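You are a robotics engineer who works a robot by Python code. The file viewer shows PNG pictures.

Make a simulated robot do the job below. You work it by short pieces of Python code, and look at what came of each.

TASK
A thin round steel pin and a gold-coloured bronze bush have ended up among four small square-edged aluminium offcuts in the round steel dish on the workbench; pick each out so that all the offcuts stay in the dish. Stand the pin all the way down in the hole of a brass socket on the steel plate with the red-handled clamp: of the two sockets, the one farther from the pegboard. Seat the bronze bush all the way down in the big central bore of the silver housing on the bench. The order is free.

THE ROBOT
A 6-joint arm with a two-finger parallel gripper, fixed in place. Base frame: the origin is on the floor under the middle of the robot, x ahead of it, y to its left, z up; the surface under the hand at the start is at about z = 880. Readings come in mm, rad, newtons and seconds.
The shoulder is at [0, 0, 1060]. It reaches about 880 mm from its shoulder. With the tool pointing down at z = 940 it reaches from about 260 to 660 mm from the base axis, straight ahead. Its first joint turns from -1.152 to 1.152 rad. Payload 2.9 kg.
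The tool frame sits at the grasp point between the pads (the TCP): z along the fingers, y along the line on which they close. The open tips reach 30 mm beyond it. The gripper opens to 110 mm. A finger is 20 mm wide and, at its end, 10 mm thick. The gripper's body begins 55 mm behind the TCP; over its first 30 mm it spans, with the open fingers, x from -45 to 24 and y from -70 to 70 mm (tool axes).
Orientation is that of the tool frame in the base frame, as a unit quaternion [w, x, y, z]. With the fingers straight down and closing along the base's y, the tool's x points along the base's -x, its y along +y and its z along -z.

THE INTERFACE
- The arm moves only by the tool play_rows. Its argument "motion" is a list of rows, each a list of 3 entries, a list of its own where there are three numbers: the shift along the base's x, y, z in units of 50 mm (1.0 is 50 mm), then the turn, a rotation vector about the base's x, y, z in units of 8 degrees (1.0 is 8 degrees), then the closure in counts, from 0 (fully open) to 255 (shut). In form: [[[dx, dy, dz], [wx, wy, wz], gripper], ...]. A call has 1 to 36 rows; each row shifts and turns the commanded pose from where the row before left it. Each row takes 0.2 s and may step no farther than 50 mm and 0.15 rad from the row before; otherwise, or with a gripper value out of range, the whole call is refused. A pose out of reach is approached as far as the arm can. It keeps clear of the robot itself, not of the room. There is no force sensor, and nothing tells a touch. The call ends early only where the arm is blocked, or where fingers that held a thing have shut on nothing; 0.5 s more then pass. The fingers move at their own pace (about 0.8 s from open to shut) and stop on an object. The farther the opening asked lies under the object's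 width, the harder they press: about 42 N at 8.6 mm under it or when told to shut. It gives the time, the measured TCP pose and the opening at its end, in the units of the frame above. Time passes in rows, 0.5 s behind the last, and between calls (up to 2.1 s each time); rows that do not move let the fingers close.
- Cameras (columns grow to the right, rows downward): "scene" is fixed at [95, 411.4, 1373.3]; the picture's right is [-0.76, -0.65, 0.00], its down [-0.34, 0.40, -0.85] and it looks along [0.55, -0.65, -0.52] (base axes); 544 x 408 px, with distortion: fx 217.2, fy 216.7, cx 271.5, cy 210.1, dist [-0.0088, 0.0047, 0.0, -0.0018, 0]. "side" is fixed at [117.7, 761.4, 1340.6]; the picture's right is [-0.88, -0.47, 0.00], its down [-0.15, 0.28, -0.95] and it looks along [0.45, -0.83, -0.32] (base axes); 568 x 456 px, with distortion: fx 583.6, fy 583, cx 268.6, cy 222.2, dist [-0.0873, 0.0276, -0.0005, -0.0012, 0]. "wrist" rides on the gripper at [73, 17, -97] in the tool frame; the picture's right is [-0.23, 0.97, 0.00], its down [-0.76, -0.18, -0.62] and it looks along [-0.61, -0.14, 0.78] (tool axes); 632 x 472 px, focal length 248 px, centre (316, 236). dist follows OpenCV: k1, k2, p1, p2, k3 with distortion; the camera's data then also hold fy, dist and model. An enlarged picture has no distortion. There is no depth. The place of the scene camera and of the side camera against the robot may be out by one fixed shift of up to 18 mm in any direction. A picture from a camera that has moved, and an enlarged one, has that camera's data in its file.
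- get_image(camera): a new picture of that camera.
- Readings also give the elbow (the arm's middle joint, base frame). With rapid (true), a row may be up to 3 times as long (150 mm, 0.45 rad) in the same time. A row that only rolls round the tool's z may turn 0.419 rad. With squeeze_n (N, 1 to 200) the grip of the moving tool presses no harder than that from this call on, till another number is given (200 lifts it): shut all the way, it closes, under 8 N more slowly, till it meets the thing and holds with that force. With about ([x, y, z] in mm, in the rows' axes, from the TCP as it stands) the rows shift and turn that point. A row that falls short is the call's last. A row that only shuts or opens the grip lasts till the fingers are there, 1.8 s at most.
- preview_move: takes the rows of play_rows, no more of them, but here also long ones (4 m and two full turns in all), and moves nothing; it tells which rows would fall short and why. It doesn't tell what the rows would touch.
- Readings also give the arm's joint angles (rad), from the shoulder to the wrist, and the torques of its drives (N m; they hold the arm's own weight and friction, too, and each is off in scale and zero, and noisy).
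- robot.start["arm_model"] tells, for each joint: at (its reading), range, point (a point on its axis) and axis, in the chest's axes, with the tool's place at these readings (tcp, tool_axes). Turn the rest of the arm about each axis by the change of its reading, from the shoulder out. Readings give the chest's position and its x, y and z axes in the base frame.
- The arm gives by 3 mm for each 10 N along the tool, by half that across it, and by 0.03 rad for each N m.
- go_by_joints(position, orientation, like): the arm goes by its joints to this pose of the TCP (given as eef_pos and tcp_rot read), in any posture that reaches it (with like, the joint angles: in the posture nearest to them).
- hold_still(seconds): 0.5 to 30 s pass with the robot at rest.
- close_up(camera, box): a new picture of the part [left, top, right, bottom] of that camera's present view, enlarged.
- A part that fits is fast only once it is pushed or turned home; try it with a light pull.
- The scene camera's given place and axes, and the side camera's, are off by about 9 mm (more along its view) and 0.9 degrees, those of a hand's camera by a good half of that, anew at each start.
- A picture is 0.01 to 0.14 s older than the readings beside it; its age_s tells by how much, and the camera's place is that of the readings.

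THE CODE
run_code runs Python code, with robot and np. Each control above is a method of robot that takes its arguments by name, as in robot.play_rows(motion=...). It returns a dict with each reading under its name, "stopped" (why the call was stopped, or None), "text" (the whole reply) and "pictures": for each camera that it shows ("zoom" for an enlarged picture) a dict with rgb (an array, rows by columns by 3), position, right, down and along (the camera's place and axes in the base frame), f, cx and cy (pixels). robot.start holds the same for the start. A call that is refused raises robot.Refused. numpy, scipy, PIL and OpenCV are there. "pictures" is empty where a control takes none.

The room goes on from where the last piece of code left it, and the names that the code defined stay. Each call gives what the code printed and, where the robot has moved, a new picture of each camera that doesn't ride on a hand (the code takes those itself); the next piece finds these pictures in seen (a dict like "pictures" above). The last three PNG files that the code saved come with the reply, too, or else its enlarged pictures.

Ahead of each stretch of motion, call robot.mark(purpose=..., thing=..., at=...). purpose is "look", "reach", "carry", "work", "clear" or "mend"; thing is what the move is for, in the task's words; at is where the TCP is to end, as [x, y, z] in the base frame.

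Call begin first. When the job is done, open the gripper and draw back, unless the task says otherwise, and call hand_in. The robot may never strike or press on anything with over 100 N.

Request:
begin()

```text
The code runs in /workdir/runs/start0.
clock: 0.0
eef_pos: [347.9, -164.4, 1144.4]
tcp_rot: [0.001, 0.0, 1.0, 0.0]
finger_gap: 110.1
joint angles: [0.443, 0.136, 0.0, 1.765, 0.0, 1.239, -0.443]
joint torques: [0.15, -8.43, -0.36, -4.36, -0.12, 0.11, 0.14]
elbow: [69.5, -32.1, 1418.8]
chest position: [0.2, -0.2, 1060.3]
chest axes: [[1.0, 0.0, 0.0], [0.0, 1.0, 0.0], [0.0, 0.0, 1.0]]
at 0 s; pictures: scene, side
```

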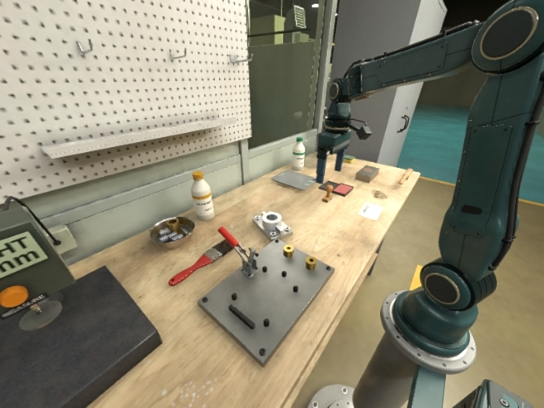

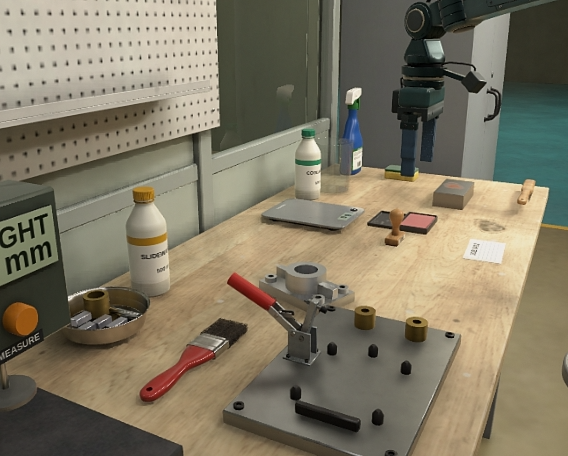

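```python
print(robot.start.keys())
print(robot.start['text'])
print(robot.start['arm_model'])
from PIL import Image
def save(p,name,scale=1):
    im=Image.fromarray(np.asarray(p['rgb']).astype(np.uint8))
    if scale!=1: im=im.resize((int(im.width*scale),int(im.height*scale)),Image.LANCZOS)
    im.save(name)
for k,p in robot.start['pictures'].items():
    print(k,{a:b for a,b in p.items() if a!='rgb'})
z1=robot.close_up(camera='side',box=[55,265,165,355])
z2=robot.close_up(camera='scene',box=[135,200,215,260])
w=robot.get_image(camera='wrist')
print(z1['text'],z1['pictures'].keys())
save(z1['pictures']['zoom'],'a.png');save(z2['pictures']['zoom'],'b.png');save(w['pictures']['wrist'],'c.png')
print({a:b for a,b in z1['pictures']['zoom'].items() if a!='rgb'})
print({a:b for a,b in w['pictures']['wrist'].items() if a!='rgb'})
```

```text
dict_keys(['stopped', 'text', 'clock', 'eef_pos', 'tcp_rot', 'finger_gap', 'joint angles', 'joint torques', 'elbow', 'chest position', 'chest axes', 'pictures', 'arm_model'])
clock: 0.0
eef_pos: [347.9, -164.4, 1144.4]
tcp_rot: [0.001, 0.0, 1.0, 0.0]
finger_gap: 110.1
joint angles: [0.443, 0.136, 0.0, 1.765, 0.0, 1.239, -0.443]
joint torques: [0.15, -8.43, -0.36, -4.36, -0.12, 0.11, 0.14]
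elbow: [69.5, -32.1, 1418.8]
chest position: [0.2, -0.2, 1060.3]
chest axes: [[1.0, 0.0, 0.0], [0.0, 1.0, 0.0], [0.0, 0.0, 1.0]]
{'at': [0.44262, 0.13701, 0.0, 1.7654, -0.00017, 1.23936, -0.44262], 'range': [[-1.11701, 1.11701], [-1.46608, 2.05949], [0.0, 0.0], [0.03491, 2.56563], [-1.46608, 1.46608], [-2.00713, 2.00713], [-3.00197, 3.00197]], 'point': [[0.0, 0.0, -119.0], [0.0, 0.0, 0.0], [13.6, -6.4, 109.1], [71.3, -33.8, 359.8], [295.4, -140.0, 305.2], [347.2, -164.6, 285.5], [347.2, -164.6, 219.5]], 'axis': [[0.0, 0.0, -1.0], [0.4284, 0.9036, 0.0], [0.0, 0.0, 0.0], [0.4284, 0.9036, 0.0], [-0.2941, 0.1394, -0.9456], [0.4283, 0.9036, 0.0], [0.0, 0.0, -1.0]], 'slides': [False, False, False, False, False, False, False], 'tcp': [347.2, -164.6, 84.5], 'tool_axes': [[-1.0, 0.0, 0.0], [0.0, 1.0, 0.0], [0.0, 0.0, -1.0]]}
scene {'position': array([  95. ,  411.4, 1373.3]), 'right': array([-0.7631, -0.6463,  0.    ]), 'down': array([-0.3371,  0.3981, -0.8532]), 'along': array([ 0.5514, -0.651 , -0.5217]), 'f': 217.2, 'cx': 271.5, 'cy': 210.1, 'fy': 216.7, 'dist': array([-0.0088,  0.0047,  0.    , -0.0018,  0.    ]), 'model': 'radial', 'age_s': 0.027}
wrist {'position': array([ 273.8, -146. , 1241.9]), 'right': array([2.282e-01, 9.737e-01, 7.000e-04]), 'down': array([ 0.7622, -0.1791,  0.622 ]), 'along': array([ 0.6057, -0.1414, -0.783 ]), 'f': 247.8, 'cx': 316.0, 'cy': 236.0, 'age_s': 0.032}
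side {'position': array([ 117.7,  761.4, 1340.6]), 'right': array([-0.8804, -0.4743,  0.    ]), 'down': array([-0.1523,  0.2826, -0.9471]), 'along': array([ 0.4492, -0.8338, -0.321 ]), 'f': 583.6, 'cx': 268.6, 'cy': 222.2, 'fy': 583.0, 'dist': array([-0.0873,  0.0276, -0.0005, -0.0012,  0.    ]), 'model': 'radial', 'age_s': 0.044}
4.92 times; it has an f, cx and cy of its own dict_keys(['zoom'])
{'position': array([ 117.7,  761.4, 1340.6]), 'right': array([-0.8804, -0.4743,  0.    ]), 'down': array([-0.1523,  0.2826, -0.9471]), 'along': array([ 0.4492, -0.8338, -0.321 ]), 'f': 2872.8, 'cx': 1073.0, 'cy': -211.7, 'age_s': 0.044}
{'position': array([ 273.8, -146. , 1241.9]), 'right': array([2.282e-01, 9.737e-01, 7.000e-04]), 'down': array([ 0.7622, -0.1791,  0.622 ]), 'along': array([ 0.6057, -0.1414, -0.783 ]), 'f': 247.8, 'cx': 316.0, 'cy': 236.0, 'age_s': 0.032}
at 0 s; pictures: a.png, b.png, c.png
```

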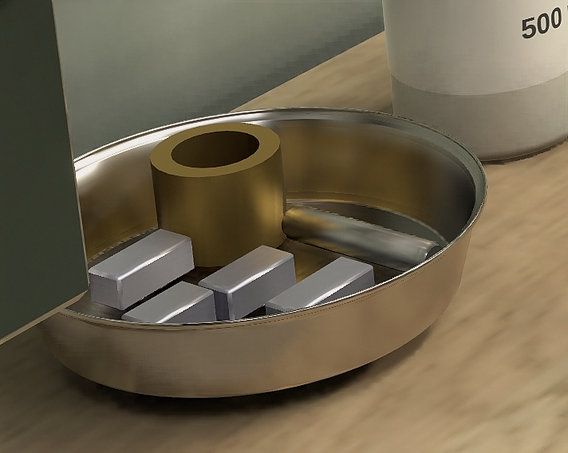

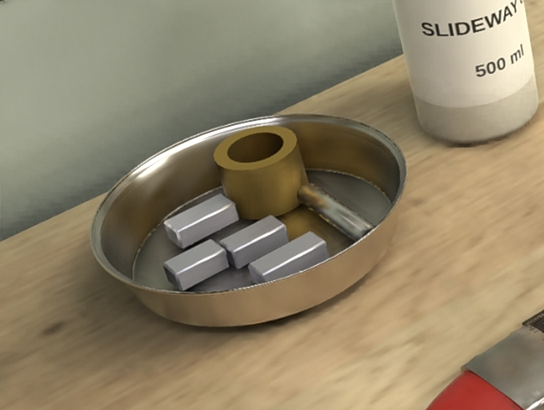

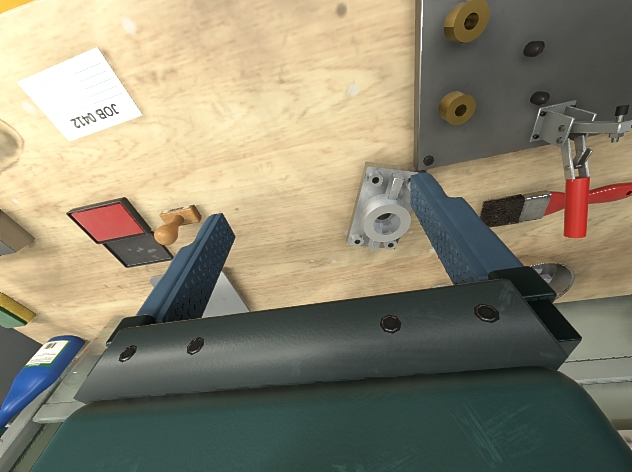

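```python
P={}
def zoom(cam,box,name):
    z=robot.close_up(camera=cam,box=box)['pictures']['zoom']; P[name]=z; save(z,name+'.png'); return z
P['side_dish']=z1['pictures']['zoom'];P['scene_dish']=z2['pictures']['zoom'];P['w0']=w['pictures']['wrist']
zoom('side',[340,280,450,368],'side_sock');zoom('side',[250,240,360,328],'side_hous');zoom('scene',[245,200,335,280],'scene_sock')
```

```text
at 0 s; pictures: side_sock.png, side_hous.png, scene_sock.png
```

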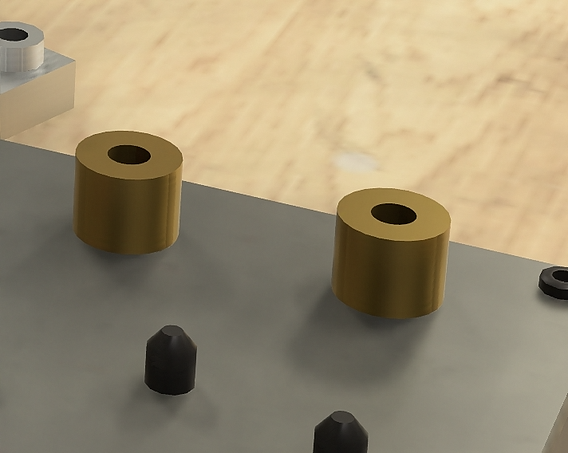

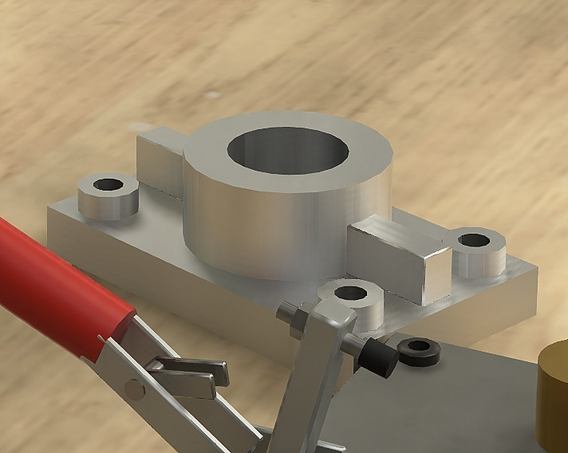

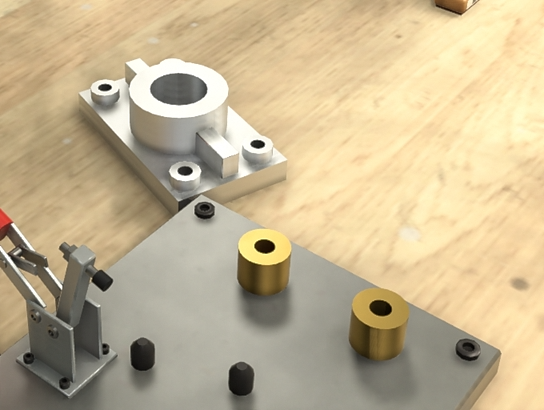

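```python
zoom('wrist',[400,0,570,130],'w0_sock');zoom('wrist',[325,155,455,255],'w0_hous');zoom('wrist',[490,240,600,320],'w0_dish')
```

```text
at 0 s; pictures: w0_sock.png, w0_hous.png, w0_dish.png
```

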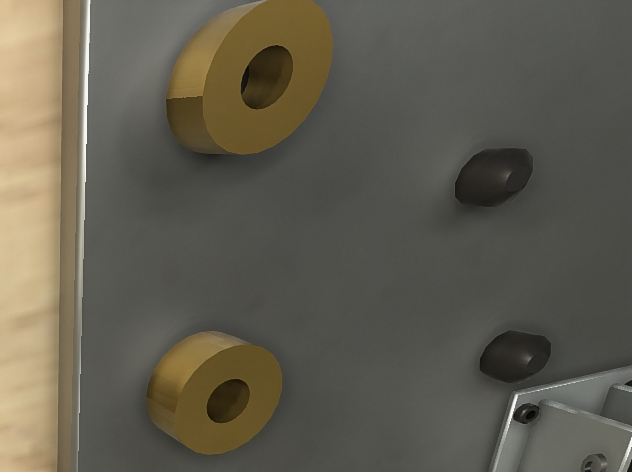

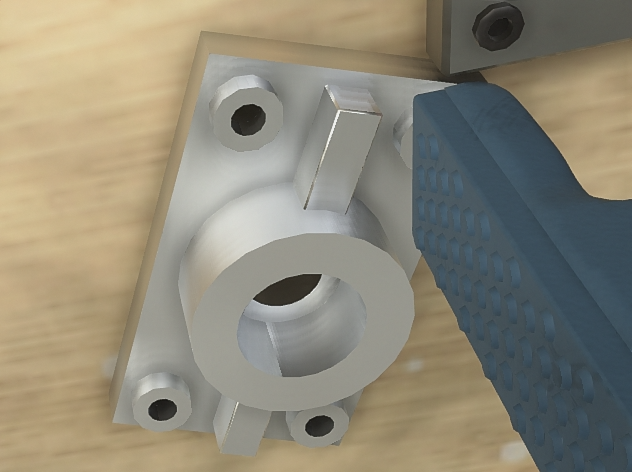

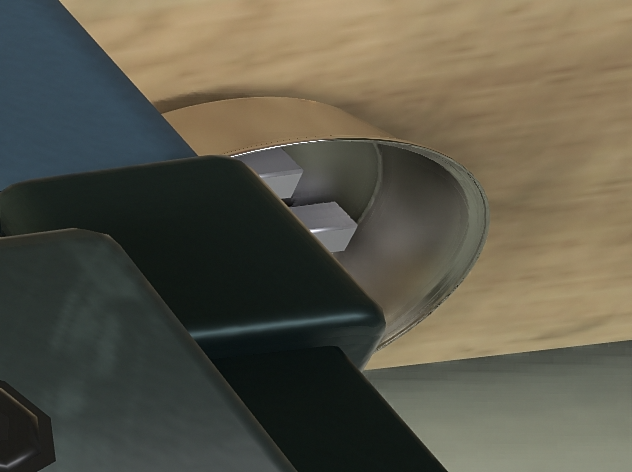

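```python
import cv2
from scipy.spatial.transform import Rotation as Rot
from scipy.optimize import least_squares
np.set_printoptions(precision=2,suppress=True,linewidth=150)
def camR(p):
    M=np.stack([p['right'],p['down'],p['along']],1)
    U,_,Vt=np.linalg.svd(M); return U@Vt
def ray(p,uv):
    d=np.array([(uv[0]-p['cx'])/p['f'],(uv[1]-p['cy'])/p.get('fy',p['f']),1.0])
    if 'dist' in p:
        K=np.array([[p['f'],0,p['cx']],[0,p['fy'],p['cy']],[0,0,1]])
        d[:2]=cv2.undistortPoints(np.array([[uv]],float),K,p['dist'])[0,0]
    d=camR(p)@d; return np.array(p['position'],float),d/np.linalg.norm(d)
def tri(obs):
    A=np.zeros((3,3));b=np.zeros(3);rs=[ray(P[n] if isinstance(n,str) else n,uv) for n,uv in obs]
    for o,d in rs:
        M=np.eye(3)-np.outer(d,d);A+=M;b+=M@o
    x=np.linalg.solve(A,b)
    return x,np.array([np.linalg.norm(np.cross(x-o,d)) for o,d in rs])
def onz(p,uv,z):
    o,d=ray(P[p] if isinstance(p,str) else p,uv); return o+d*(z-o[2])/d[2]
def proj(p,X):
    p=P[p] if isinstance(p,str) else p
    c=(np.atleast_2d(X)-p['position'])@camR(p)
    return np.stack([p['f']*c[:,0]/c[:,2]+p['cx'],p.get('fy',p['f'])*c[:,1]/c[:,2]+p['cy']],1)
print('sockA(near robot)',tri([('side_sock',(394,213)),('scene_sock',(380,308)),('w0_sock',(267,77))]))
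print('sockB',tri([('side_sock',(129,154)),('scene_sock',(264,246)),('w0_sock',(228,401))]))
print('hous',tri([('side_hous',(288,150)),('scene_sock',(180,88)),('w0_hous',(302,325))]))
print('bush',tri([('side_dish',(215,149)),('scene_dish',(256,147))]))
print('pin a',tri([('side_dish',(290,220)),('scene_dish',(305,192))]))
print('pin b',tri([('side_dish',(435,255)),('scene_dish',(365,232))]))
print('screw',tri([('side_hous',(419,347)),('scene_sock',(204,207)),('w0_hous',(500,27))]))
for uv in [(150,155),(280,143)]: print(onz('side_dish',uv,910))
for uv in [(371,213),(417,213),(337,213),(451,213)]: print(onz('side_sock',uv,920))
for uv in [(227,150),(349,150),(183,150),(393,150)]: print(onz('side_hous',uv,920))
for uv in [(93,240),(407,165),(300,115),(200,293)]: print(onz('scene_dish',uv,905))
```

```text
sockA(near robot) (array([291.74,  -0.8 , 935.1 ]), array([8.48, 6.06, 2.53]))
sockB (array([370.48,  -0.78, 934.98]), array([7.79, 6.08, 1.94]))
hous (array([509.38, -90.59, 940.41]), array([6.81, 7.52, 1.16]))
bush (array([758.64, 156.86, 939.92]), array([5.23, 5.23]))
pin a (array([739.61, 146.52, 914.6 ]), array([5.33, 5.33]))
pin b (array([678.77, 147.89, 918.74]), array([6.27, 6.27]))
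screw (array([434.24, -24.91, 914.13]), array([7.74, 7.1 , 1.12]))
[812.08 132.58 910.  ]
[779.81 104.64 910.  ]
[294.94 -23.57 920.  ]
[282.94 -30.03 920.  ]
[303.82 -18.78 920.  ]
[274.06 -34.81 920.  ]
[ 539.08 -118.32  920.  ]
[ 500.97 -138.85  920.  ]
[ 552.82 -110.91  920.  ]
[ 487.23 -146.25  920.  ]
[807.12 230.35 905.  ]
[742.86  88.97 905.  ]
[833.9  100.45 905.  ]
[725.21 215.47 905.  ]
at 0 s; pictures: none, as the robot has not moved
```

```python
zoom('side',[355,170,525,306],'side_card');zoom('scene',[305,165,395,233],'scene_card');zoom('wrist',[0,30,320,270],'w0_card')
```

```text
at 0 s; pictures: side_card.png, scene_card.png, w0_card.png
```

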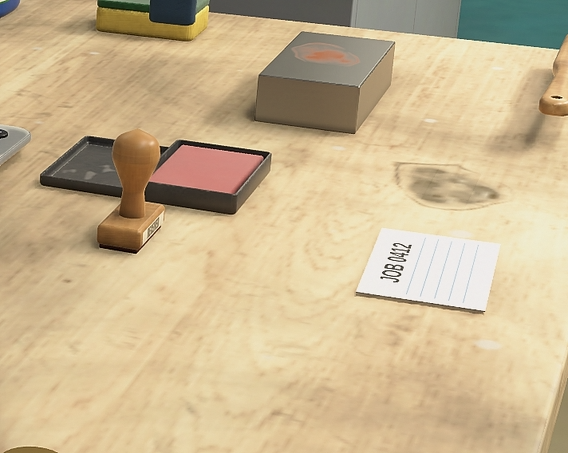

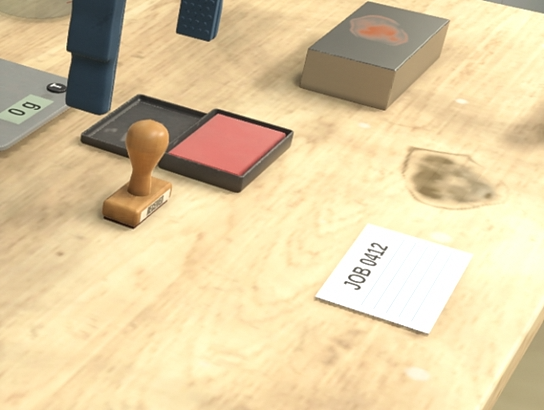

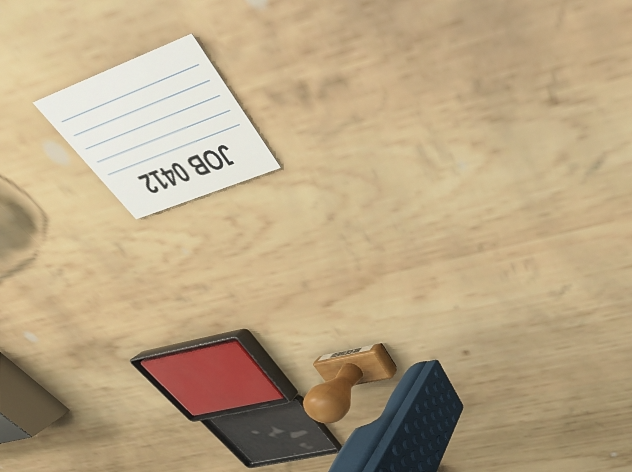

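```python
zoom('side',[355,80,485,184],'side_hand');zoom('scene',[285,120,380,192],'scene_hand');zoom('wrist',[460,130,632,260],'w0_brush')
```

```text
at 0 s; pictures: side_hand.png, scene_hand.png, w0_brush.png
```

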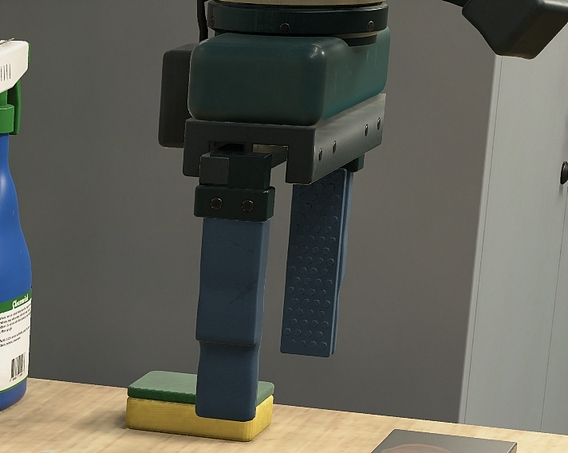

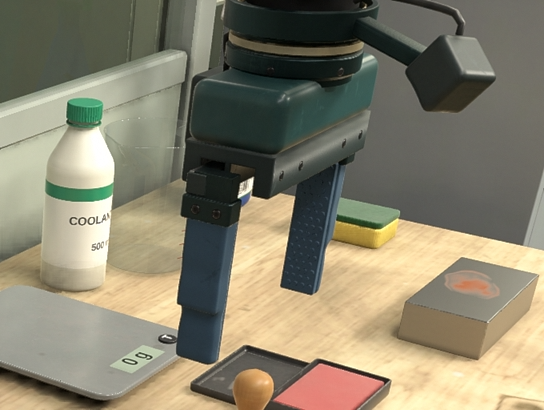

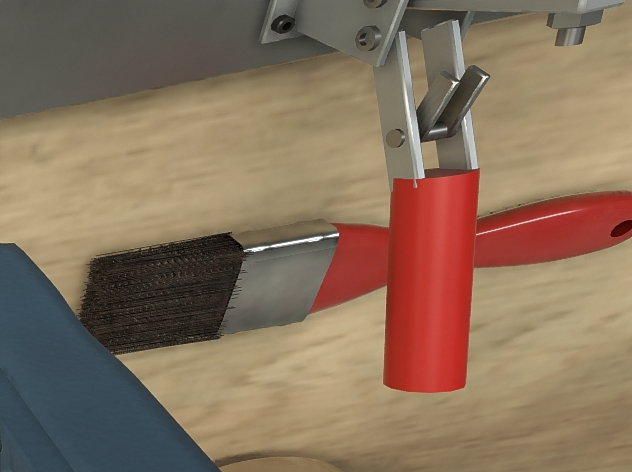

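```python
zoom('side',[130,280,290,408],'side_brush');zoom('scene',[160,215,260,290],'scene_brush');zoom('scene',[180,235,350,370],'scene_plate')
```

```text
at 0 s; pictures: side_brush.png, scene_brush.png, scene_plate.png
```

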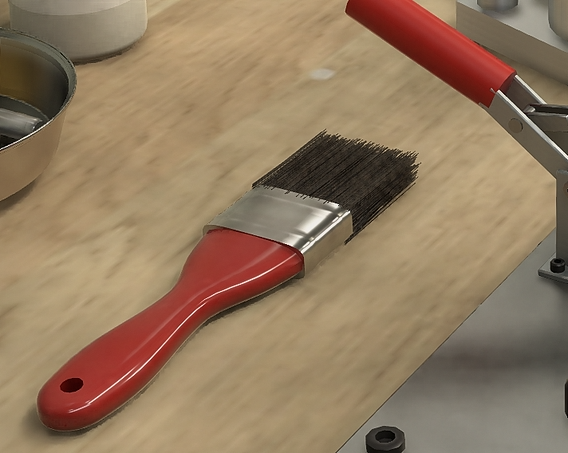

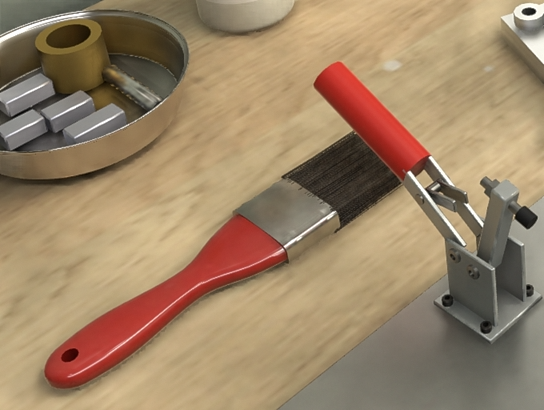

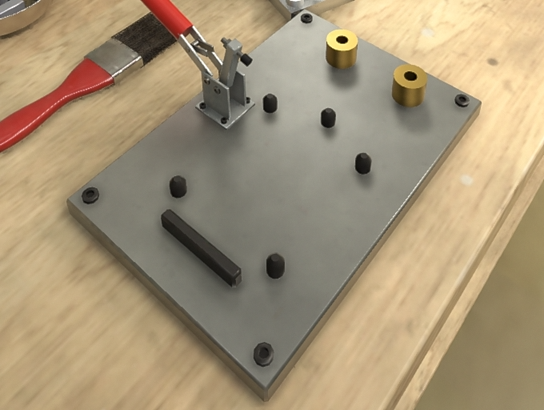

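```python
def q2R(q): return Rot.from_quat([q[1],q[2],q[3],q[0]]).as_matrix()
def R2q(R):
    q=Rot.from_matrix(R).as_quat(); return [q[3],q[0],q[1],q[2]]
def camof(n): return 'side' if n.startswith('side') else 'scene' if n.startswith('scene') else 'wrist'
OBS={
'sockA':[('side_sock',(394,213)),('scene_sock',(380,308)),('w0_sock',(267,77))],
'sockB':[('side_sock',(129,154)),('scene_sock',(264,246)),('w0_sock',(228,401))],
'hous':[('side_hous',(288,150)),('scene_sock',(180,88)),('w0_hous',(302,325))],
'screw':[('side_hous',(419,346)),('scene_sock',(204,207)),('w0_hous',(501,28))],
'h1':[('side_hous',(474,240)),('scene_sock',(258,144)),('w0_hous',(248,119))],
'h2':[('side_hous',(108,184)),('scene_sock',(105,87)),('w0_hous',(319,426))],
'h3':[('side_hous',(350,293)),('scene_sock',(185,171))],
'c1':[('side_card',(356,292)),('scene_card',(315,297)),('w0_card',(281,167))],
'c2':[('side_card',(381,228)),('scene_card',(368,224)),('w0_card',(137,219))],
'c3':[('side_card',(500,243)),('scene_card',(473,254)),('w0_card',(33,102))],
'c4':[('side_card',(486,311)),('scene_card',(428,333)),('w0_card',(191,34))],
'knob':[('side_card',(136,152)),('scene_card',(147,140)),('w0_card',(326,404))],
'bhole':[('side_brush',(71,385)),('scene_brush',(70,354)),('w0_brush',(623,228))],
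'bush':[('side_dish',(215,149)),('scene_dish',(256,147))],
'blk1':[('side_card',(358,86)),('scene_card',(393,70))],
'blk2':[('side_card',(395,41)),('scene_card',(449,19))],
'f1':[('side_hand',(225,419)),('scene_hand',(196,360))],
'f2':[('side_hand',(305,355)),('scene_hand',(297,291))],
'peg1':[('side_sock',(171,330)),('scene_sock',(142,342)),('w0_sock',(535,355))],
'peg2':[('side_sock',(341,416)),('scene_sock',(241,366)),('w0_sock',(519,177))],
}
KNOWN={'f1':([347.9,-99.4,1114.4],[1.5,2,1.5]),'f2':([347.9,-219.4,1114.4],[1.5,2,1.5])}
for c in ['c1','c2','c3','c4']: KNOWN[c]=([0,0,881],[1e5,1e5,4])
COR={c:np.zeros(6) for c in ['side','scene','wrist']}
def corr(n,cor=None):
    p=dict(P[n]); c=(cor or COR)[camof(n)]; R=camR(p)
    p['position']=p['position']+R@c[:3]; R=R@Rot.from_rotvec(c[3:]).as_matrix()
    p['right'],p['down'],p['along']=R.T; return p
def BA(verbose=True):
    global COR,X
    names=list(OBS)
    x0=np.concatenate([np.zeros(18)]+[tri(OBS[n])[0] for n in names])
    def res(x):
        cor={c:x[6*i:6*i+6]*[1,1,1,.001,.001,.001] for i,c in enumerate(['side','scene','wrist'])}
        r=[];cache={}
        for i,n in enumerate(names):
            Xp=x[18+3*i:21+3*i]
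            for im,uv in OBS[n]:
                if im not in cache: cache[im]=corr(im,cor)
                r+=list((proj(cache[im],Xp)[0]-uv)/1.2)
            if n in KNOWN: r+=list((Xp-KNOWN[n][0])/KNOWN[n][1])
        r+=list(x[0:3]/10)+list(x[3:6]/10)+list(x[6:9]/10)+list(x[9:12]/10)+list(x[12:15]/3)+list(x[15:18]/6)
        return np.array(r)
    s=least_squares(res,x0)
    COR={c:s.x[6*i:6*i+6]*[1,1,1,.001,.001,.001] for i,c in enumerate(['side','scene','wrist'])}
    X={n:s.x[18+3*i:21+3*i] for i,n in enumerate(names)}
    if verbose:
        print(s.cost,s.x[:18].reshape(3,6))
        for n in names: print(n,X[n],np.array([np.linalg.norm(proj(corr(im),X[n])[0]-uv) for im,uv in OBS[n]]))
BA()
def tric(obs): return tri([(corr(n),uv) for n,uv in obs])
print('pin a',tric([('side_dish',(290,220)),('scene_dish',(305,192))]))
print('pin b',tric([('side_dish',(435,255)),('scene_dish',(365,232))]))
```

```text
6786.627388940045 [[-36.36  13.99  46.61  16.92  36.19  35.77]
 [  0.57   6.45 -33.65  -6.69  -4.96  25.68]
 [ 14.59   1.13 -27.68  14.72  46.8  -14.72]]
sockA [284.07  39.48 947.76] [54.58 15.27 45.78]
sockB [362.58  38.84 949.16] [26.86 14.79 24.26]
hous [495.22 -53.95 956.46] [0.47 4.36 2.08]
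screw [423.3   13.46 930.93] [16.37  8.33 13.49]
h1 [434.84 -62.67 931.24] [8.38 6.25 5.7 ]
h2 [554.11 -44.26 939.44] [3.06 3.53 4.09]
h3 [457.53 -11.8  931.71] [3.96 9.01]
c1 [ 291.64 -362.02  891.63] [3.06 3.44 2.11]
c2 [ 297.97 -480.58  892.8 ] [9.42 2.64 9.81]
c3 [ 225.44 -495.02  886.47] [8.2  2.84 6.14]
c4 [ 217.63 -373.03  887.01] [4.25 4.04 2.88]
knob [ 435.49 -382.3   960.34] [ 8.2   2.31 10.11]
bhole [527.79 311.4  944.72] [14.02 12.56  7.75]
bush [701.2  199.32 983.42] [4.56 7.89]
blk1 [ 332.31 -608.76  957.07] [6.55 7.54]
blk2 [ 322.55 -714.8   967.45] [ 8.74 10.  ]
f1 [ 350.76 -104.99 1109.21] [4.71 6.57]
f2 [ 347.51 -222.03 1109.59] [2.77 3.21]
peg1 [346.24 123.57 949.58] [51.44 36.32 45.11]
peg2 [303.17 114.62 933.25] [43.21 29.16 36.08]
pin a (array([686.41, 189.59, 960.35]), array([1.29, 1.29]))
pin b (array([638.07, 187.71, 958.14]), array([1.03, 1.03]))
at 0 s; pictures: none, as the robot has not moved
```

```python
OBS['peg1']=[('scene_sock',(142,342)),('w0_sock',(535,355))]
OBS['peg2']=[('side_sock',(171,330)),('scene_sock',(241,366)),('w0_sock',(519,177))]
BA()
print('pin a',tric([('side_dish',(290,220)),('scene_dish',(305,192))]))
print('pin b',tric([('side_dish',(435,255)),('scene_dish',(365,232))]))
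```

```text
11.386548555056704 [[ -1.12   4.07   3.34   1.04  -7.06  13.1 ]
 [ -5.71  -2.09  -8.74 -14.4   12.04   9.8 ]
 [  1.11  -1.12  -0.62   0.86  -0.15  -7.02]]
sockA [292.29   2.42 927.32] [0.37 0.59 0.39]
sockB [371.86   2.35 927.62] [0.74 0.4  0.8 ]
hous [512.39 -89.13 932.73] [0.63 0.97 0.47]
screw [436.3  -22.14 906.8 ] [0.38 0.51 0.13]
h1 [447.71 -97.25 909.36] [0.06 0.31 0.19]
h2 [578.1  -81.14 910.17] [0.31 0.32 0.41]
h3 [467.85 -40.62 909.99] [0.17 0.35]
c1 [ 298.03 -389.71  881.67] [0.23 0.21 0.02]
c2 [ 305.18 -514.73  881.47] [0.5  0.77 0.22]
c3 [ 229.86 -518.54  881.97] [0.46 0.21 0.2 ]
c4 [ 222.86 -395.22  881.1 ] [0.56 0.82 0.18]
knob [ 452.5  -425.69  940.94] [0.35 0.59 0.28]
bhole [559.31 282.2  900.3 ] [0.56 0.48 0.89]
bush [770.19 154.44 932.03] [0.12 0.18]
blk1 [ 364.31 -724.83  920.43] [0.45 0.51]
blk2 [ 364.53 -886.97  918.28] [0.61 0.69]
f1 [ 347.5 -100.4 1114.7] [0.17 0.45]
f2 [ 348.5  -219.31 1113.81] [0.45 0.36]
peg1 [382.98 100.   918.34] [2.03 1.16]
peg2 [331.84  79.59 919.26] [0.67 0.88 0.24]
pin a (array([750.64, 144.49, 906.26]), array([0.27, 0.27]))
pin b (array([688.62, 146.54, 910.47]), array([0.99, 0.99]))
at 0 s; pictures: none, as the robot has not moved
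```

```python
z=zoom('side',[62,272,156,348],'side_dish2'); save(z,'side_dish2.png',2)
z=zoom('scene',[145,208,200,250],'scene_dish2'); save(z,'scene_dish2.png',2)
print(P['side_dish2']['rgb'].shape,P['scene_dish2']['rgb'].shape,P['side_dish2']['f'],P['scene_dish2']['f'])
```

```text
(453, 568, 3) (410, 544, 3) 3401.1 2113.3
at 0 s; pictures: side_dish2.png, scene_dish2.png
```

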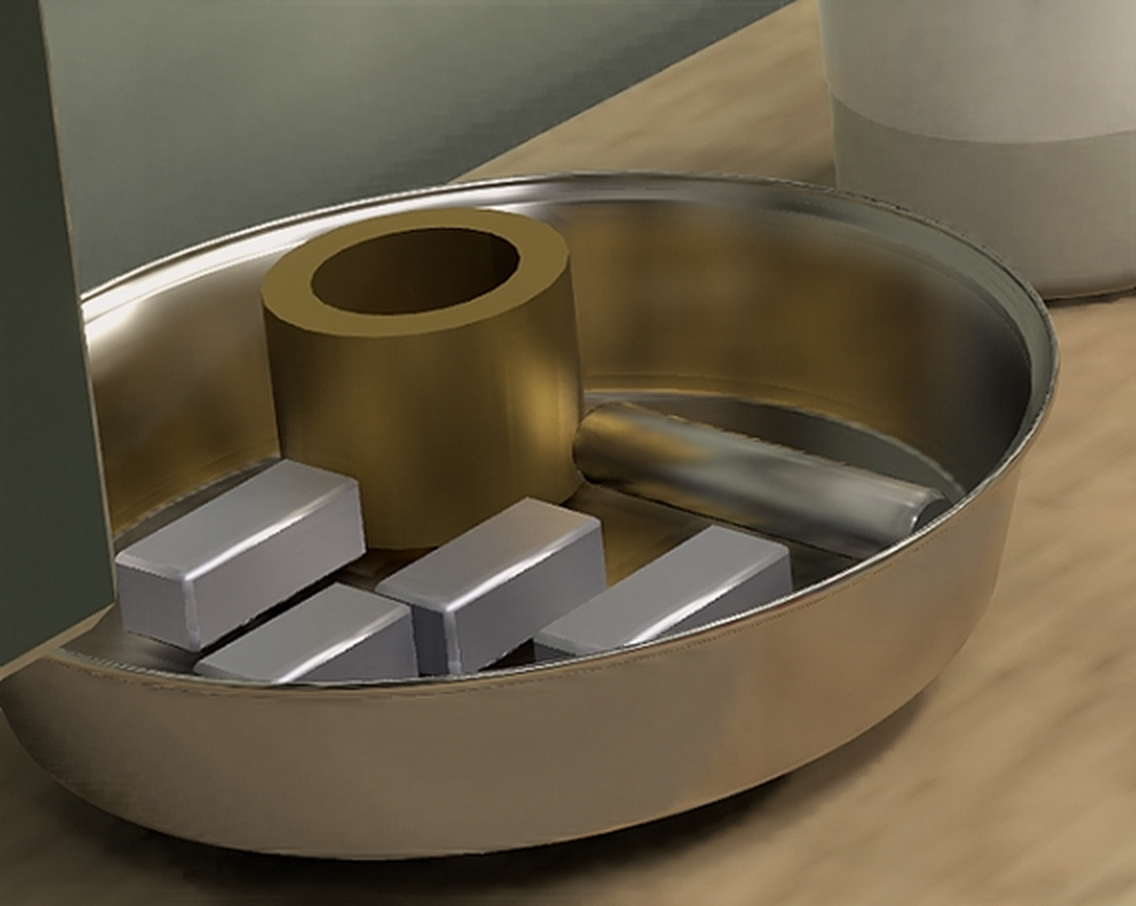

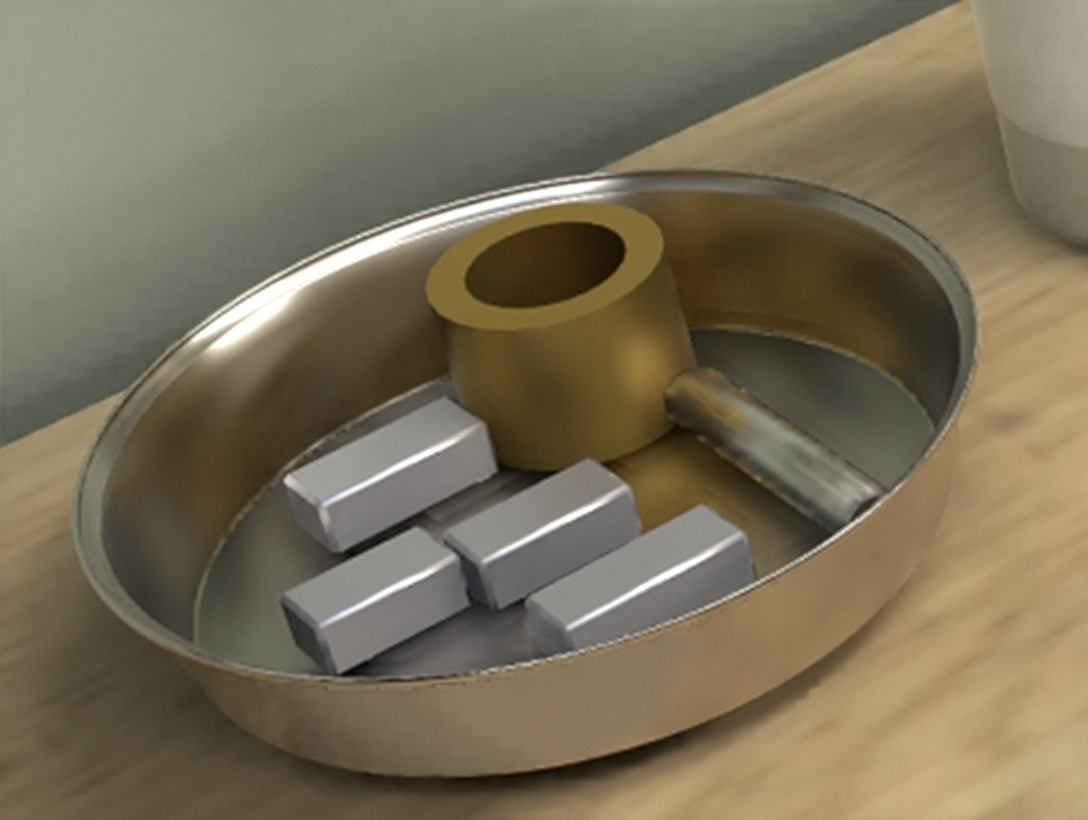

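```python
def fitcirc(obs,x0,fixz=None):
    rs=[ray(corr(n),uv) for n,uvs in obs for uv in uvs]
    def res(x):
        r=[]
        z=x[2] if fixz is None else fixz
        for o,d in rs:
            q=o+d*(z-o[2])/d[2]; v=q[:2]-x[:2]; n=np.r_[v/np.linalg.norm(v),0]; t=np.array([-n[1],n[0],0])
            m=np.cross(t,d); m/=np.linalg.norm(m)
            r.append((np.linalg.norm(v)-x[3])*abs(m@n))
        return r
    s=least_squares(res,x0); 
    if fixz is not None: s.x[2]=fixz
    return s.x,np.std(s.fun)
h=lambda L:[(a/2,b/2) for a,b in L]
rim=fitcirc([('side_dish2',h([(82,294),(260,229),(620,171),(900,205),(1040,295),(1058,360),(1010,468),(800,603),(500,680),(250,692),(60,657)])),
 ('scene_dish2',h([(72,520),(130,388),(350,237),(680,168),(900,215),(979,330),(930,462),(760,587),(480,670),(300,682),(130,630)])),
 ('w0_dish',[(340,138),(420,145),(470,175),(489,218),(465,280),(400,335)])],[740,180,925,85]);print('rim',rim)
flo=fitcirc([('side_dish2',h([(120,537),(270,457),(600,390),(750,400),(880,440),(965,490)])),
 ('scene_dish2',h([(195,630),(220,545),(330,435),(440,380),(720,330),(850,355),(932,430)]))],[740,180,900,70]);print('floor',flo)
bo=fitcirc([('side_dish2',h([(261,295),(300,240),(450,208),(540,222),(570,255),(520,305),(380,337),(300,327)])),('scene_dish2',h([(427,290),(480,229),(590,202),(664,242),(610,303),(500,330)]))],[770,154,932,20]);print('bush o',bo)
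bi=fitcirc([('side_dish2',h([(311,285),(440,227),(519,258),(390,314)])),('scene_dish2',h([(465,282),(570,222),(627,248),(520,308)]))],[770,154,932,13]);print('bush i',bi)
for nm,a,b in [('o1a',(288,459),(446,397)),('o1b',(357,481),(486,422)),('o1c',(188,577),(324,507)),('o1d',(117,557),(285,480)),('o1cb',(193,653),(338,552)),
 ('o2a',(529,497),(591,459)),('o2b',(600,520),(631,487)),('o2c',(447,608),(481,562)),('o2d',(377,587),(444,535)),
 ('o3a',(715,525),(702,505)),('o3b',(788,547),(745,533)),('o3d',(535,633),(526,600)),('o4a',(338,583),(417,526)),('o4b',(410,607),(458,555)),('o4d',(196,664),(282,595)),
 ('pinA',(597,440),(688,393)),('pinB',(930,528),(865,518))]:
    print(nm,*tric([('side_dish2',np.array(a)/2),('scene_dish2',np.array(b)/2)]))
print('bore',fitcirc([('side_hous',[(227,150),(349,150),(288,127),(288,174)]),('w0_hous',[(237,335),(367,315),(310,274),(292,377)]),('scene_sock',[(153,89),(207,88),(180,73),(180,104)])],[512,-89,932,20]))
print('boss',fitcirc([('side_hous',[(183,152),(393,151),(288,111),(288,193)]),('w0_hous',[(190,337),(414,305),(320,233),(285,411)])],[512,-89,932,35]))
print('sockA',fitcirc([('side_sock',[(371,213),(417,214),(394,203),(394,224)]),('w0_sock',[(241,85),(293,68),(276,45),(258,109)])],[292,2,927,6]))
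print('sockAo',fitcirc([('side_sock',[(336,211),(451,216),(394,188),(394,241)]),('w0_sock',[(203,100),(333,50),(245,154)])],[292,2,927,16]))
```

```text
rim (array([739.09, 174.69, 926.84,  74.81]), np.float64(0.5067065105140671))
floor (array([737.42, 176.18, 899.25,  62.52]), np.float64(0.3661934782676561))
bush o (array([769.65, 154.82, 932.28,  20.28]), np.float64(0.20867992555588655))
bush i (array([769.67, 154.8 , 932.31,  13.73]), np.float64(0.12108209556320361))
o1a [773.91 177.15 912.96] [0.08 0.08]
o1b [762.93 175.77 911.66] [0.01 0.01]
o1c [761.58 206.95 912.27] [0.3 0.3]
o1d [773.53 207.76 912.76] [0.22 0.22]
o1cb [763.1  206.65 900.84] [0.04 0.04]
o2a [737.58 169.76 912.27] [0.22 0.22]
o2b [725.79 169.09 911.36] [0.2 0.2]
o2c [725.78 197.24 912.01] [0.13 0.13]
o2d [737.58 197.58 912.26] [0.21 0.21]
o3a [709.93 164.45 912.31] [0.11 0.11]
o3b [698.36 163.4  911.31] [0.16 0.16]
o3d [709.87 197.84 912.47] [0.32 0.32]
o4a [742.5  199.63 912.81] [0. 0.]
o4b [730.99 198.65 911.65] [0.02 0.02]
o4d [742.74 223.9  912.83] [0.1 0.1]
pinA [749.72 144.71 906.49] [0.12 0.12]
pinB [689.8  145.76 907.92] [0.04 0.04]
bore (array([512.59, -89.49, 932.82,  20.27]), np.float64(0.532217023719418))
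boss (array([513.02, -89.5 , 932.4 ,  35.59]), np.float64(0.18496912658980166))
sockA (array([292.35,   2.39, 927.28,   6.42]), np.float64(0.09248666407219606))
sockAo (array([292.31,   2.56, 927.13,  16.04]), np.float64(0.04867533010271855))
at 0 s; pictures: none, as the robot has not moved
```

```python
print('handle end',tric([('side_brush',(358,-5)),('scene_brush',(328,74)),('w0_brush',(425,385))]))
P['side0']=robot.start['pictures']['side'];P['scene0']=robot.start['pictures']['scene']
print('clamp arm top',tric([('side_hous',(335,300)),('scene_sock',(80,252))]))
print('bottle cap',tric([('side0',(143,190)),('scene0',(197.5,174))]))
print('bottle base',onz(corr('side0'),(152,296),881),onz(corr('side0'),(170,287),881),onz(corr('scene_dish'),(480,146),881))
print('gauge corner',tric([('side0',(55,186)),('scene0',(22,203))]),tric([('side0',(71,324)),('scene0',(75,281))]))
print('shelf',tric([('side0',(187,91)),('scene0',(237,118))]),'pegboard corner',tric([('side0',(220,127)),('scene0',(251,137))]))
def circ(c,r,z,n=90):
    a=np.linspace(0,2*np.pi,n); return np.stack([c[0]+r*np.cos(a),c[1]+r*np.sin(a),np.full(n,z)],1)
def overlay(n,curves,out,scale=2,dots=True):
    p=corr(n); im=cv2.resize(np.ascontiguousarray(p['rgb']).astype(np.uint8),None,fx=scale,fy=scale,interpolation=cv2.INTER_CUBIC)
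    cols=[(255,0,0),(0,255,0),(0,128,255),(255,0,255),(255,255,0),(0,255,255)]
    for i,c in enumerate(curves):
        uv=(proj(p,c)+0.5)*scale-0.5
        for u in uv:
            if abs(u).max()<1e4: cv2.circle(im,(int(round(u[0]*16)),int(round(u[1]*16))),16,cols[i%6],-1,cv2.LINE_AA,4)
    Image.fromarray(im).save(out)
H=(512.6,-89.3)
overlay('w0_hous',[circ(H,20.3,932.7),circ(H,20.3,912.7),circ(H,20.3,907.7),circ(H,20.3,902.7),circ(H,20.3,897.7)],'o1.png')
overlay('side_sock',[circ((292.3,2.4),16,927.2),circ((292.3,2.4),16,902.2)],'o2.png')
overlay('w0_sock',[circ((292.3,2.4),6.4,927.2,40),circ((292.3,2.4),6.4,902.2,40)],'o3.png')
AM=robot.start['arm_model']
def FK(q,allp=False):
    T=np.eye(4);pts=[]
    for i in range(7):
        a=np.array(AM['axis'][i]);p=np.array(AM['point'][i]); pts.append(T[:3,:3]@p+T[:3,3]+[0,0,1060])
        if np.linalg.norm(a)<.5: continue
        R=Rot.from_rotvec(a/np.linalg.norm(a)*(q[i]-AM['at'][i])).as_matrix();M=np.eye(4);M[:3,:3]=R;M[:3,3]=p-R@p;T=T@M
    pos=T[:3,:3]@AM['tcp']+T[:3,3]+[0,0,1060];R=T[:3,:3]@np.array(AM['tool_axes']).T
    return (pos,R,np.array(pts)) if allp else (pos,R)
def IK(p,R,q0=None):
    q0=np.array(AM['at'] if q0 is None else q0);idx=[0,1,3,4,5,6];rg=np.array(AM['range'])[idx]
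    def f(x):
        q=np.zeros(7);q[idx]=x;a,b=FK(q);return np.r_[a-p,300*Rot.from_matrix(b@R.T).as_rotvec()]
    s=least_squares(f,q0[idx],bounds=(rg[:,0],rg[:,1]));q=np.zeros(7);q[idx]=s.x;return q,np.linalg.norm(s.fun)
R0=np.diag([-1.,1,-1])
def Rt(tilt,yaw=0): return Rot.from_euler('z',yaw,degrees=True).as_matrix()@Rot.from_euler('y',-tilt,degrees=True).as_matrix()@R0
for p,R in [([757,155,946],Rt(38)),([757,155,990],Rt(38)),([500,-89,965],Rt(38,-10)),([698,145,930],Rt(45)),([316,2,965],Rt(-45))]:
    q,e=IK(np.array(p),R);print(q,e,FK(q,True)[2][3:6].round(0).tolist())
```

```text
handle end (array([530.3 , 125.35, 998.54]), array([0.72, 0.42, 0.92]))
clamp arm top (array([398.15, 129.19, 997.38]), array([0.02, 0.02]))
bottle cap (array([ 765.23,   24.6 , 1073.59]), array([0.76, 0.76]))
bottle base [757.73  34.39 881.  ] [752.32 -11.06 881.  ] [746.33  40.81 881.  ]
gauge corner (array([ 503.36,  436.95, 1223.86]), array([11.65, 11.65])) (array([ 500.54,  440.09, 1086.39]), array([1.55, 1.55]))
shelf (array([ 924.65, -332.02, 1199.66]), array([0.51, 0.51])) pegboard corner (array([ 842.4 , -336.73, 1122.34]), array([1.02, 1.02]))
[-0.26  1.16  0.    0.75  0.19  0.58  0.1 ] 1.5648565967521743e-13 [[337.0, 89.0, 1181.0], [576.0, 152.0, 1124.0], [633.0, 155.0, 1104.0]]
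[-0.26  1.11  0.    0.7   0.2   0.67  0.08] 4.991309270273279e-13 [[331.0, 88.0, 1196.0], [574.0, 152.0, 1163.0], [633.0, 155.0, 1148.0]]
[ 0.18  0.47  0.    2.11 -0.   -0.1  -0.  ] 2.4149204246205377e-13 [[191.0, -34.0, 1373.0], [346.0, -62.0, 1175.0], [378.0, -68.0, 1123.0]]
[-0.28  0.95  0.    1.31  0.19  0.11  0.18] 1.4706567319238e-13 [[304.0, 86.0, 1249.0], [509.0, 144.0, 1110.0], [556.0, 145.0, 1072.0]]
[-0.    0.64  0.    1.84 -0.01  1.45  0.02] 6.5112851155625686e-12 [[243.0, 1.0, 1337.0], [421.0, 1.0, 1155.0], [458.0, 2.0, 1107.0]]
at 0 s; pictures: o1.png, o2.png, o3.png
```

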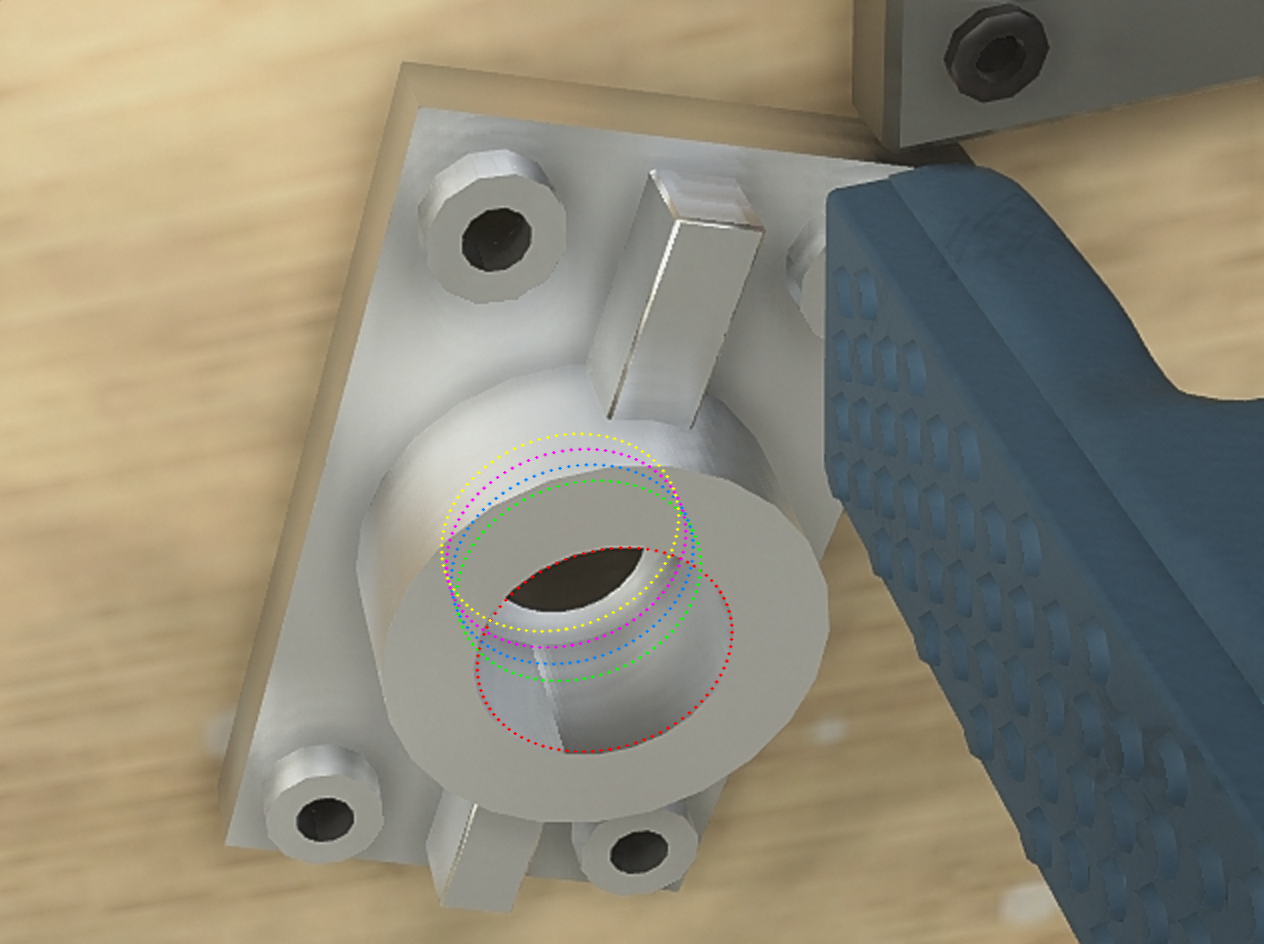

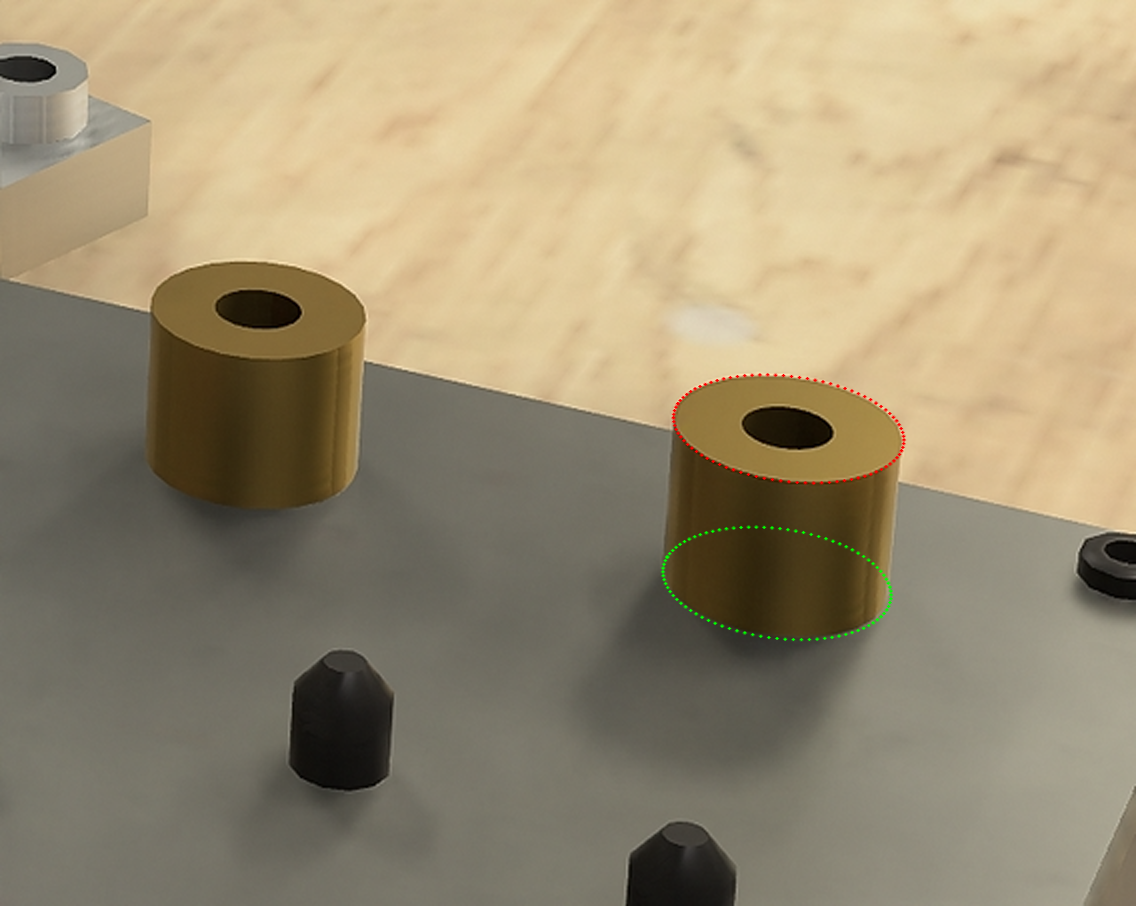

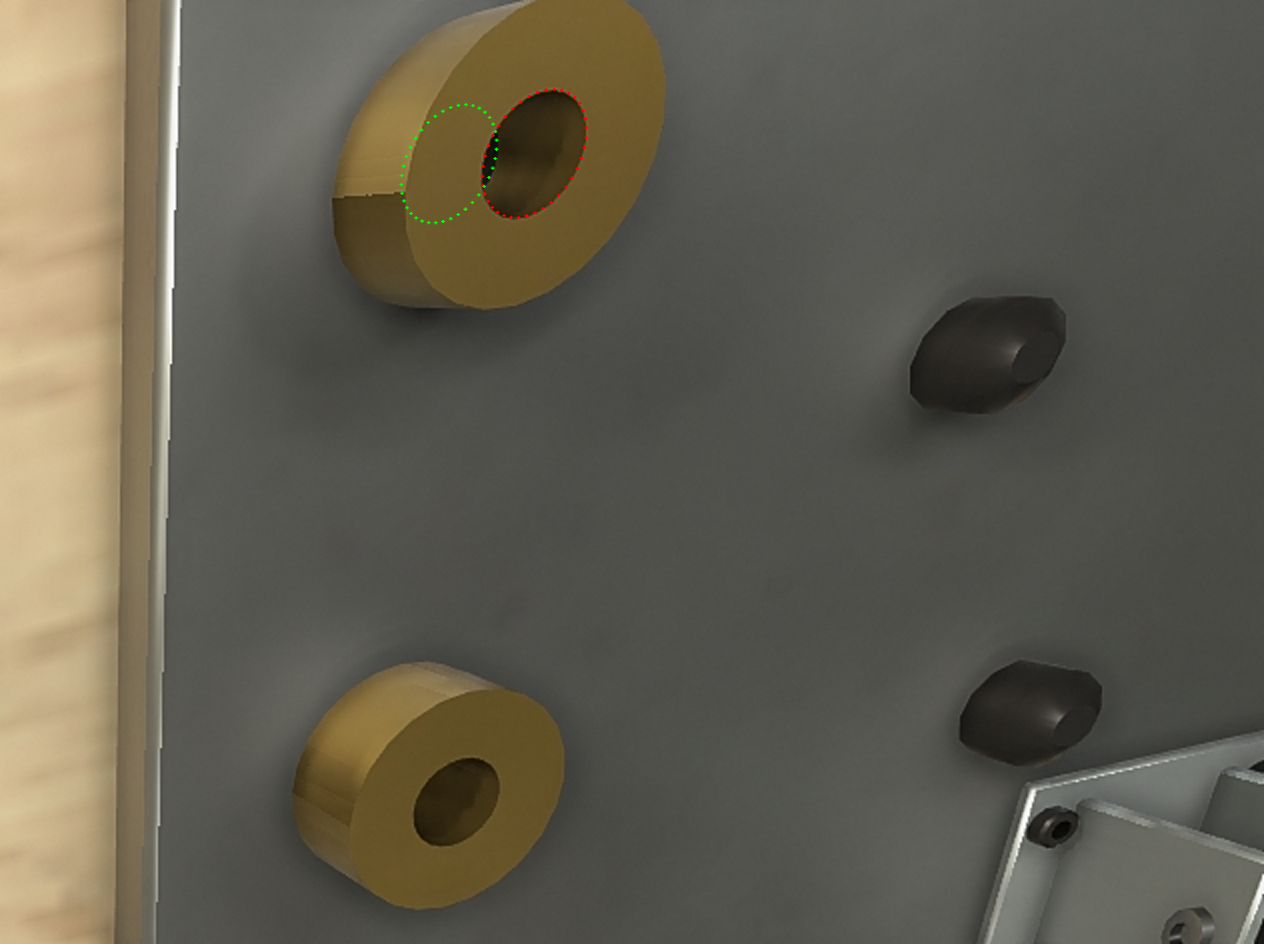

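```python
zoom('side',[320,0,540,176],'side_arm');zoom('scene',[280,55,440,175],'scene_arm')
T0=np.array(robot.start['eef_pos'])
g=[np.array([[x,0,z] for z in range(-260,31,2)])@R0.T+T0 for x in (-50,0,50,100)]+[np.array([[x,0,z] for x in range(-60,130,2)])@R0.T+T0 for z in (-200,-150,-100,-50)]
overlay('side_arm',g,'o1.png')
```

```text
at 0 s; pictures: side_arm.png, scene_arm.png, o1.png
```

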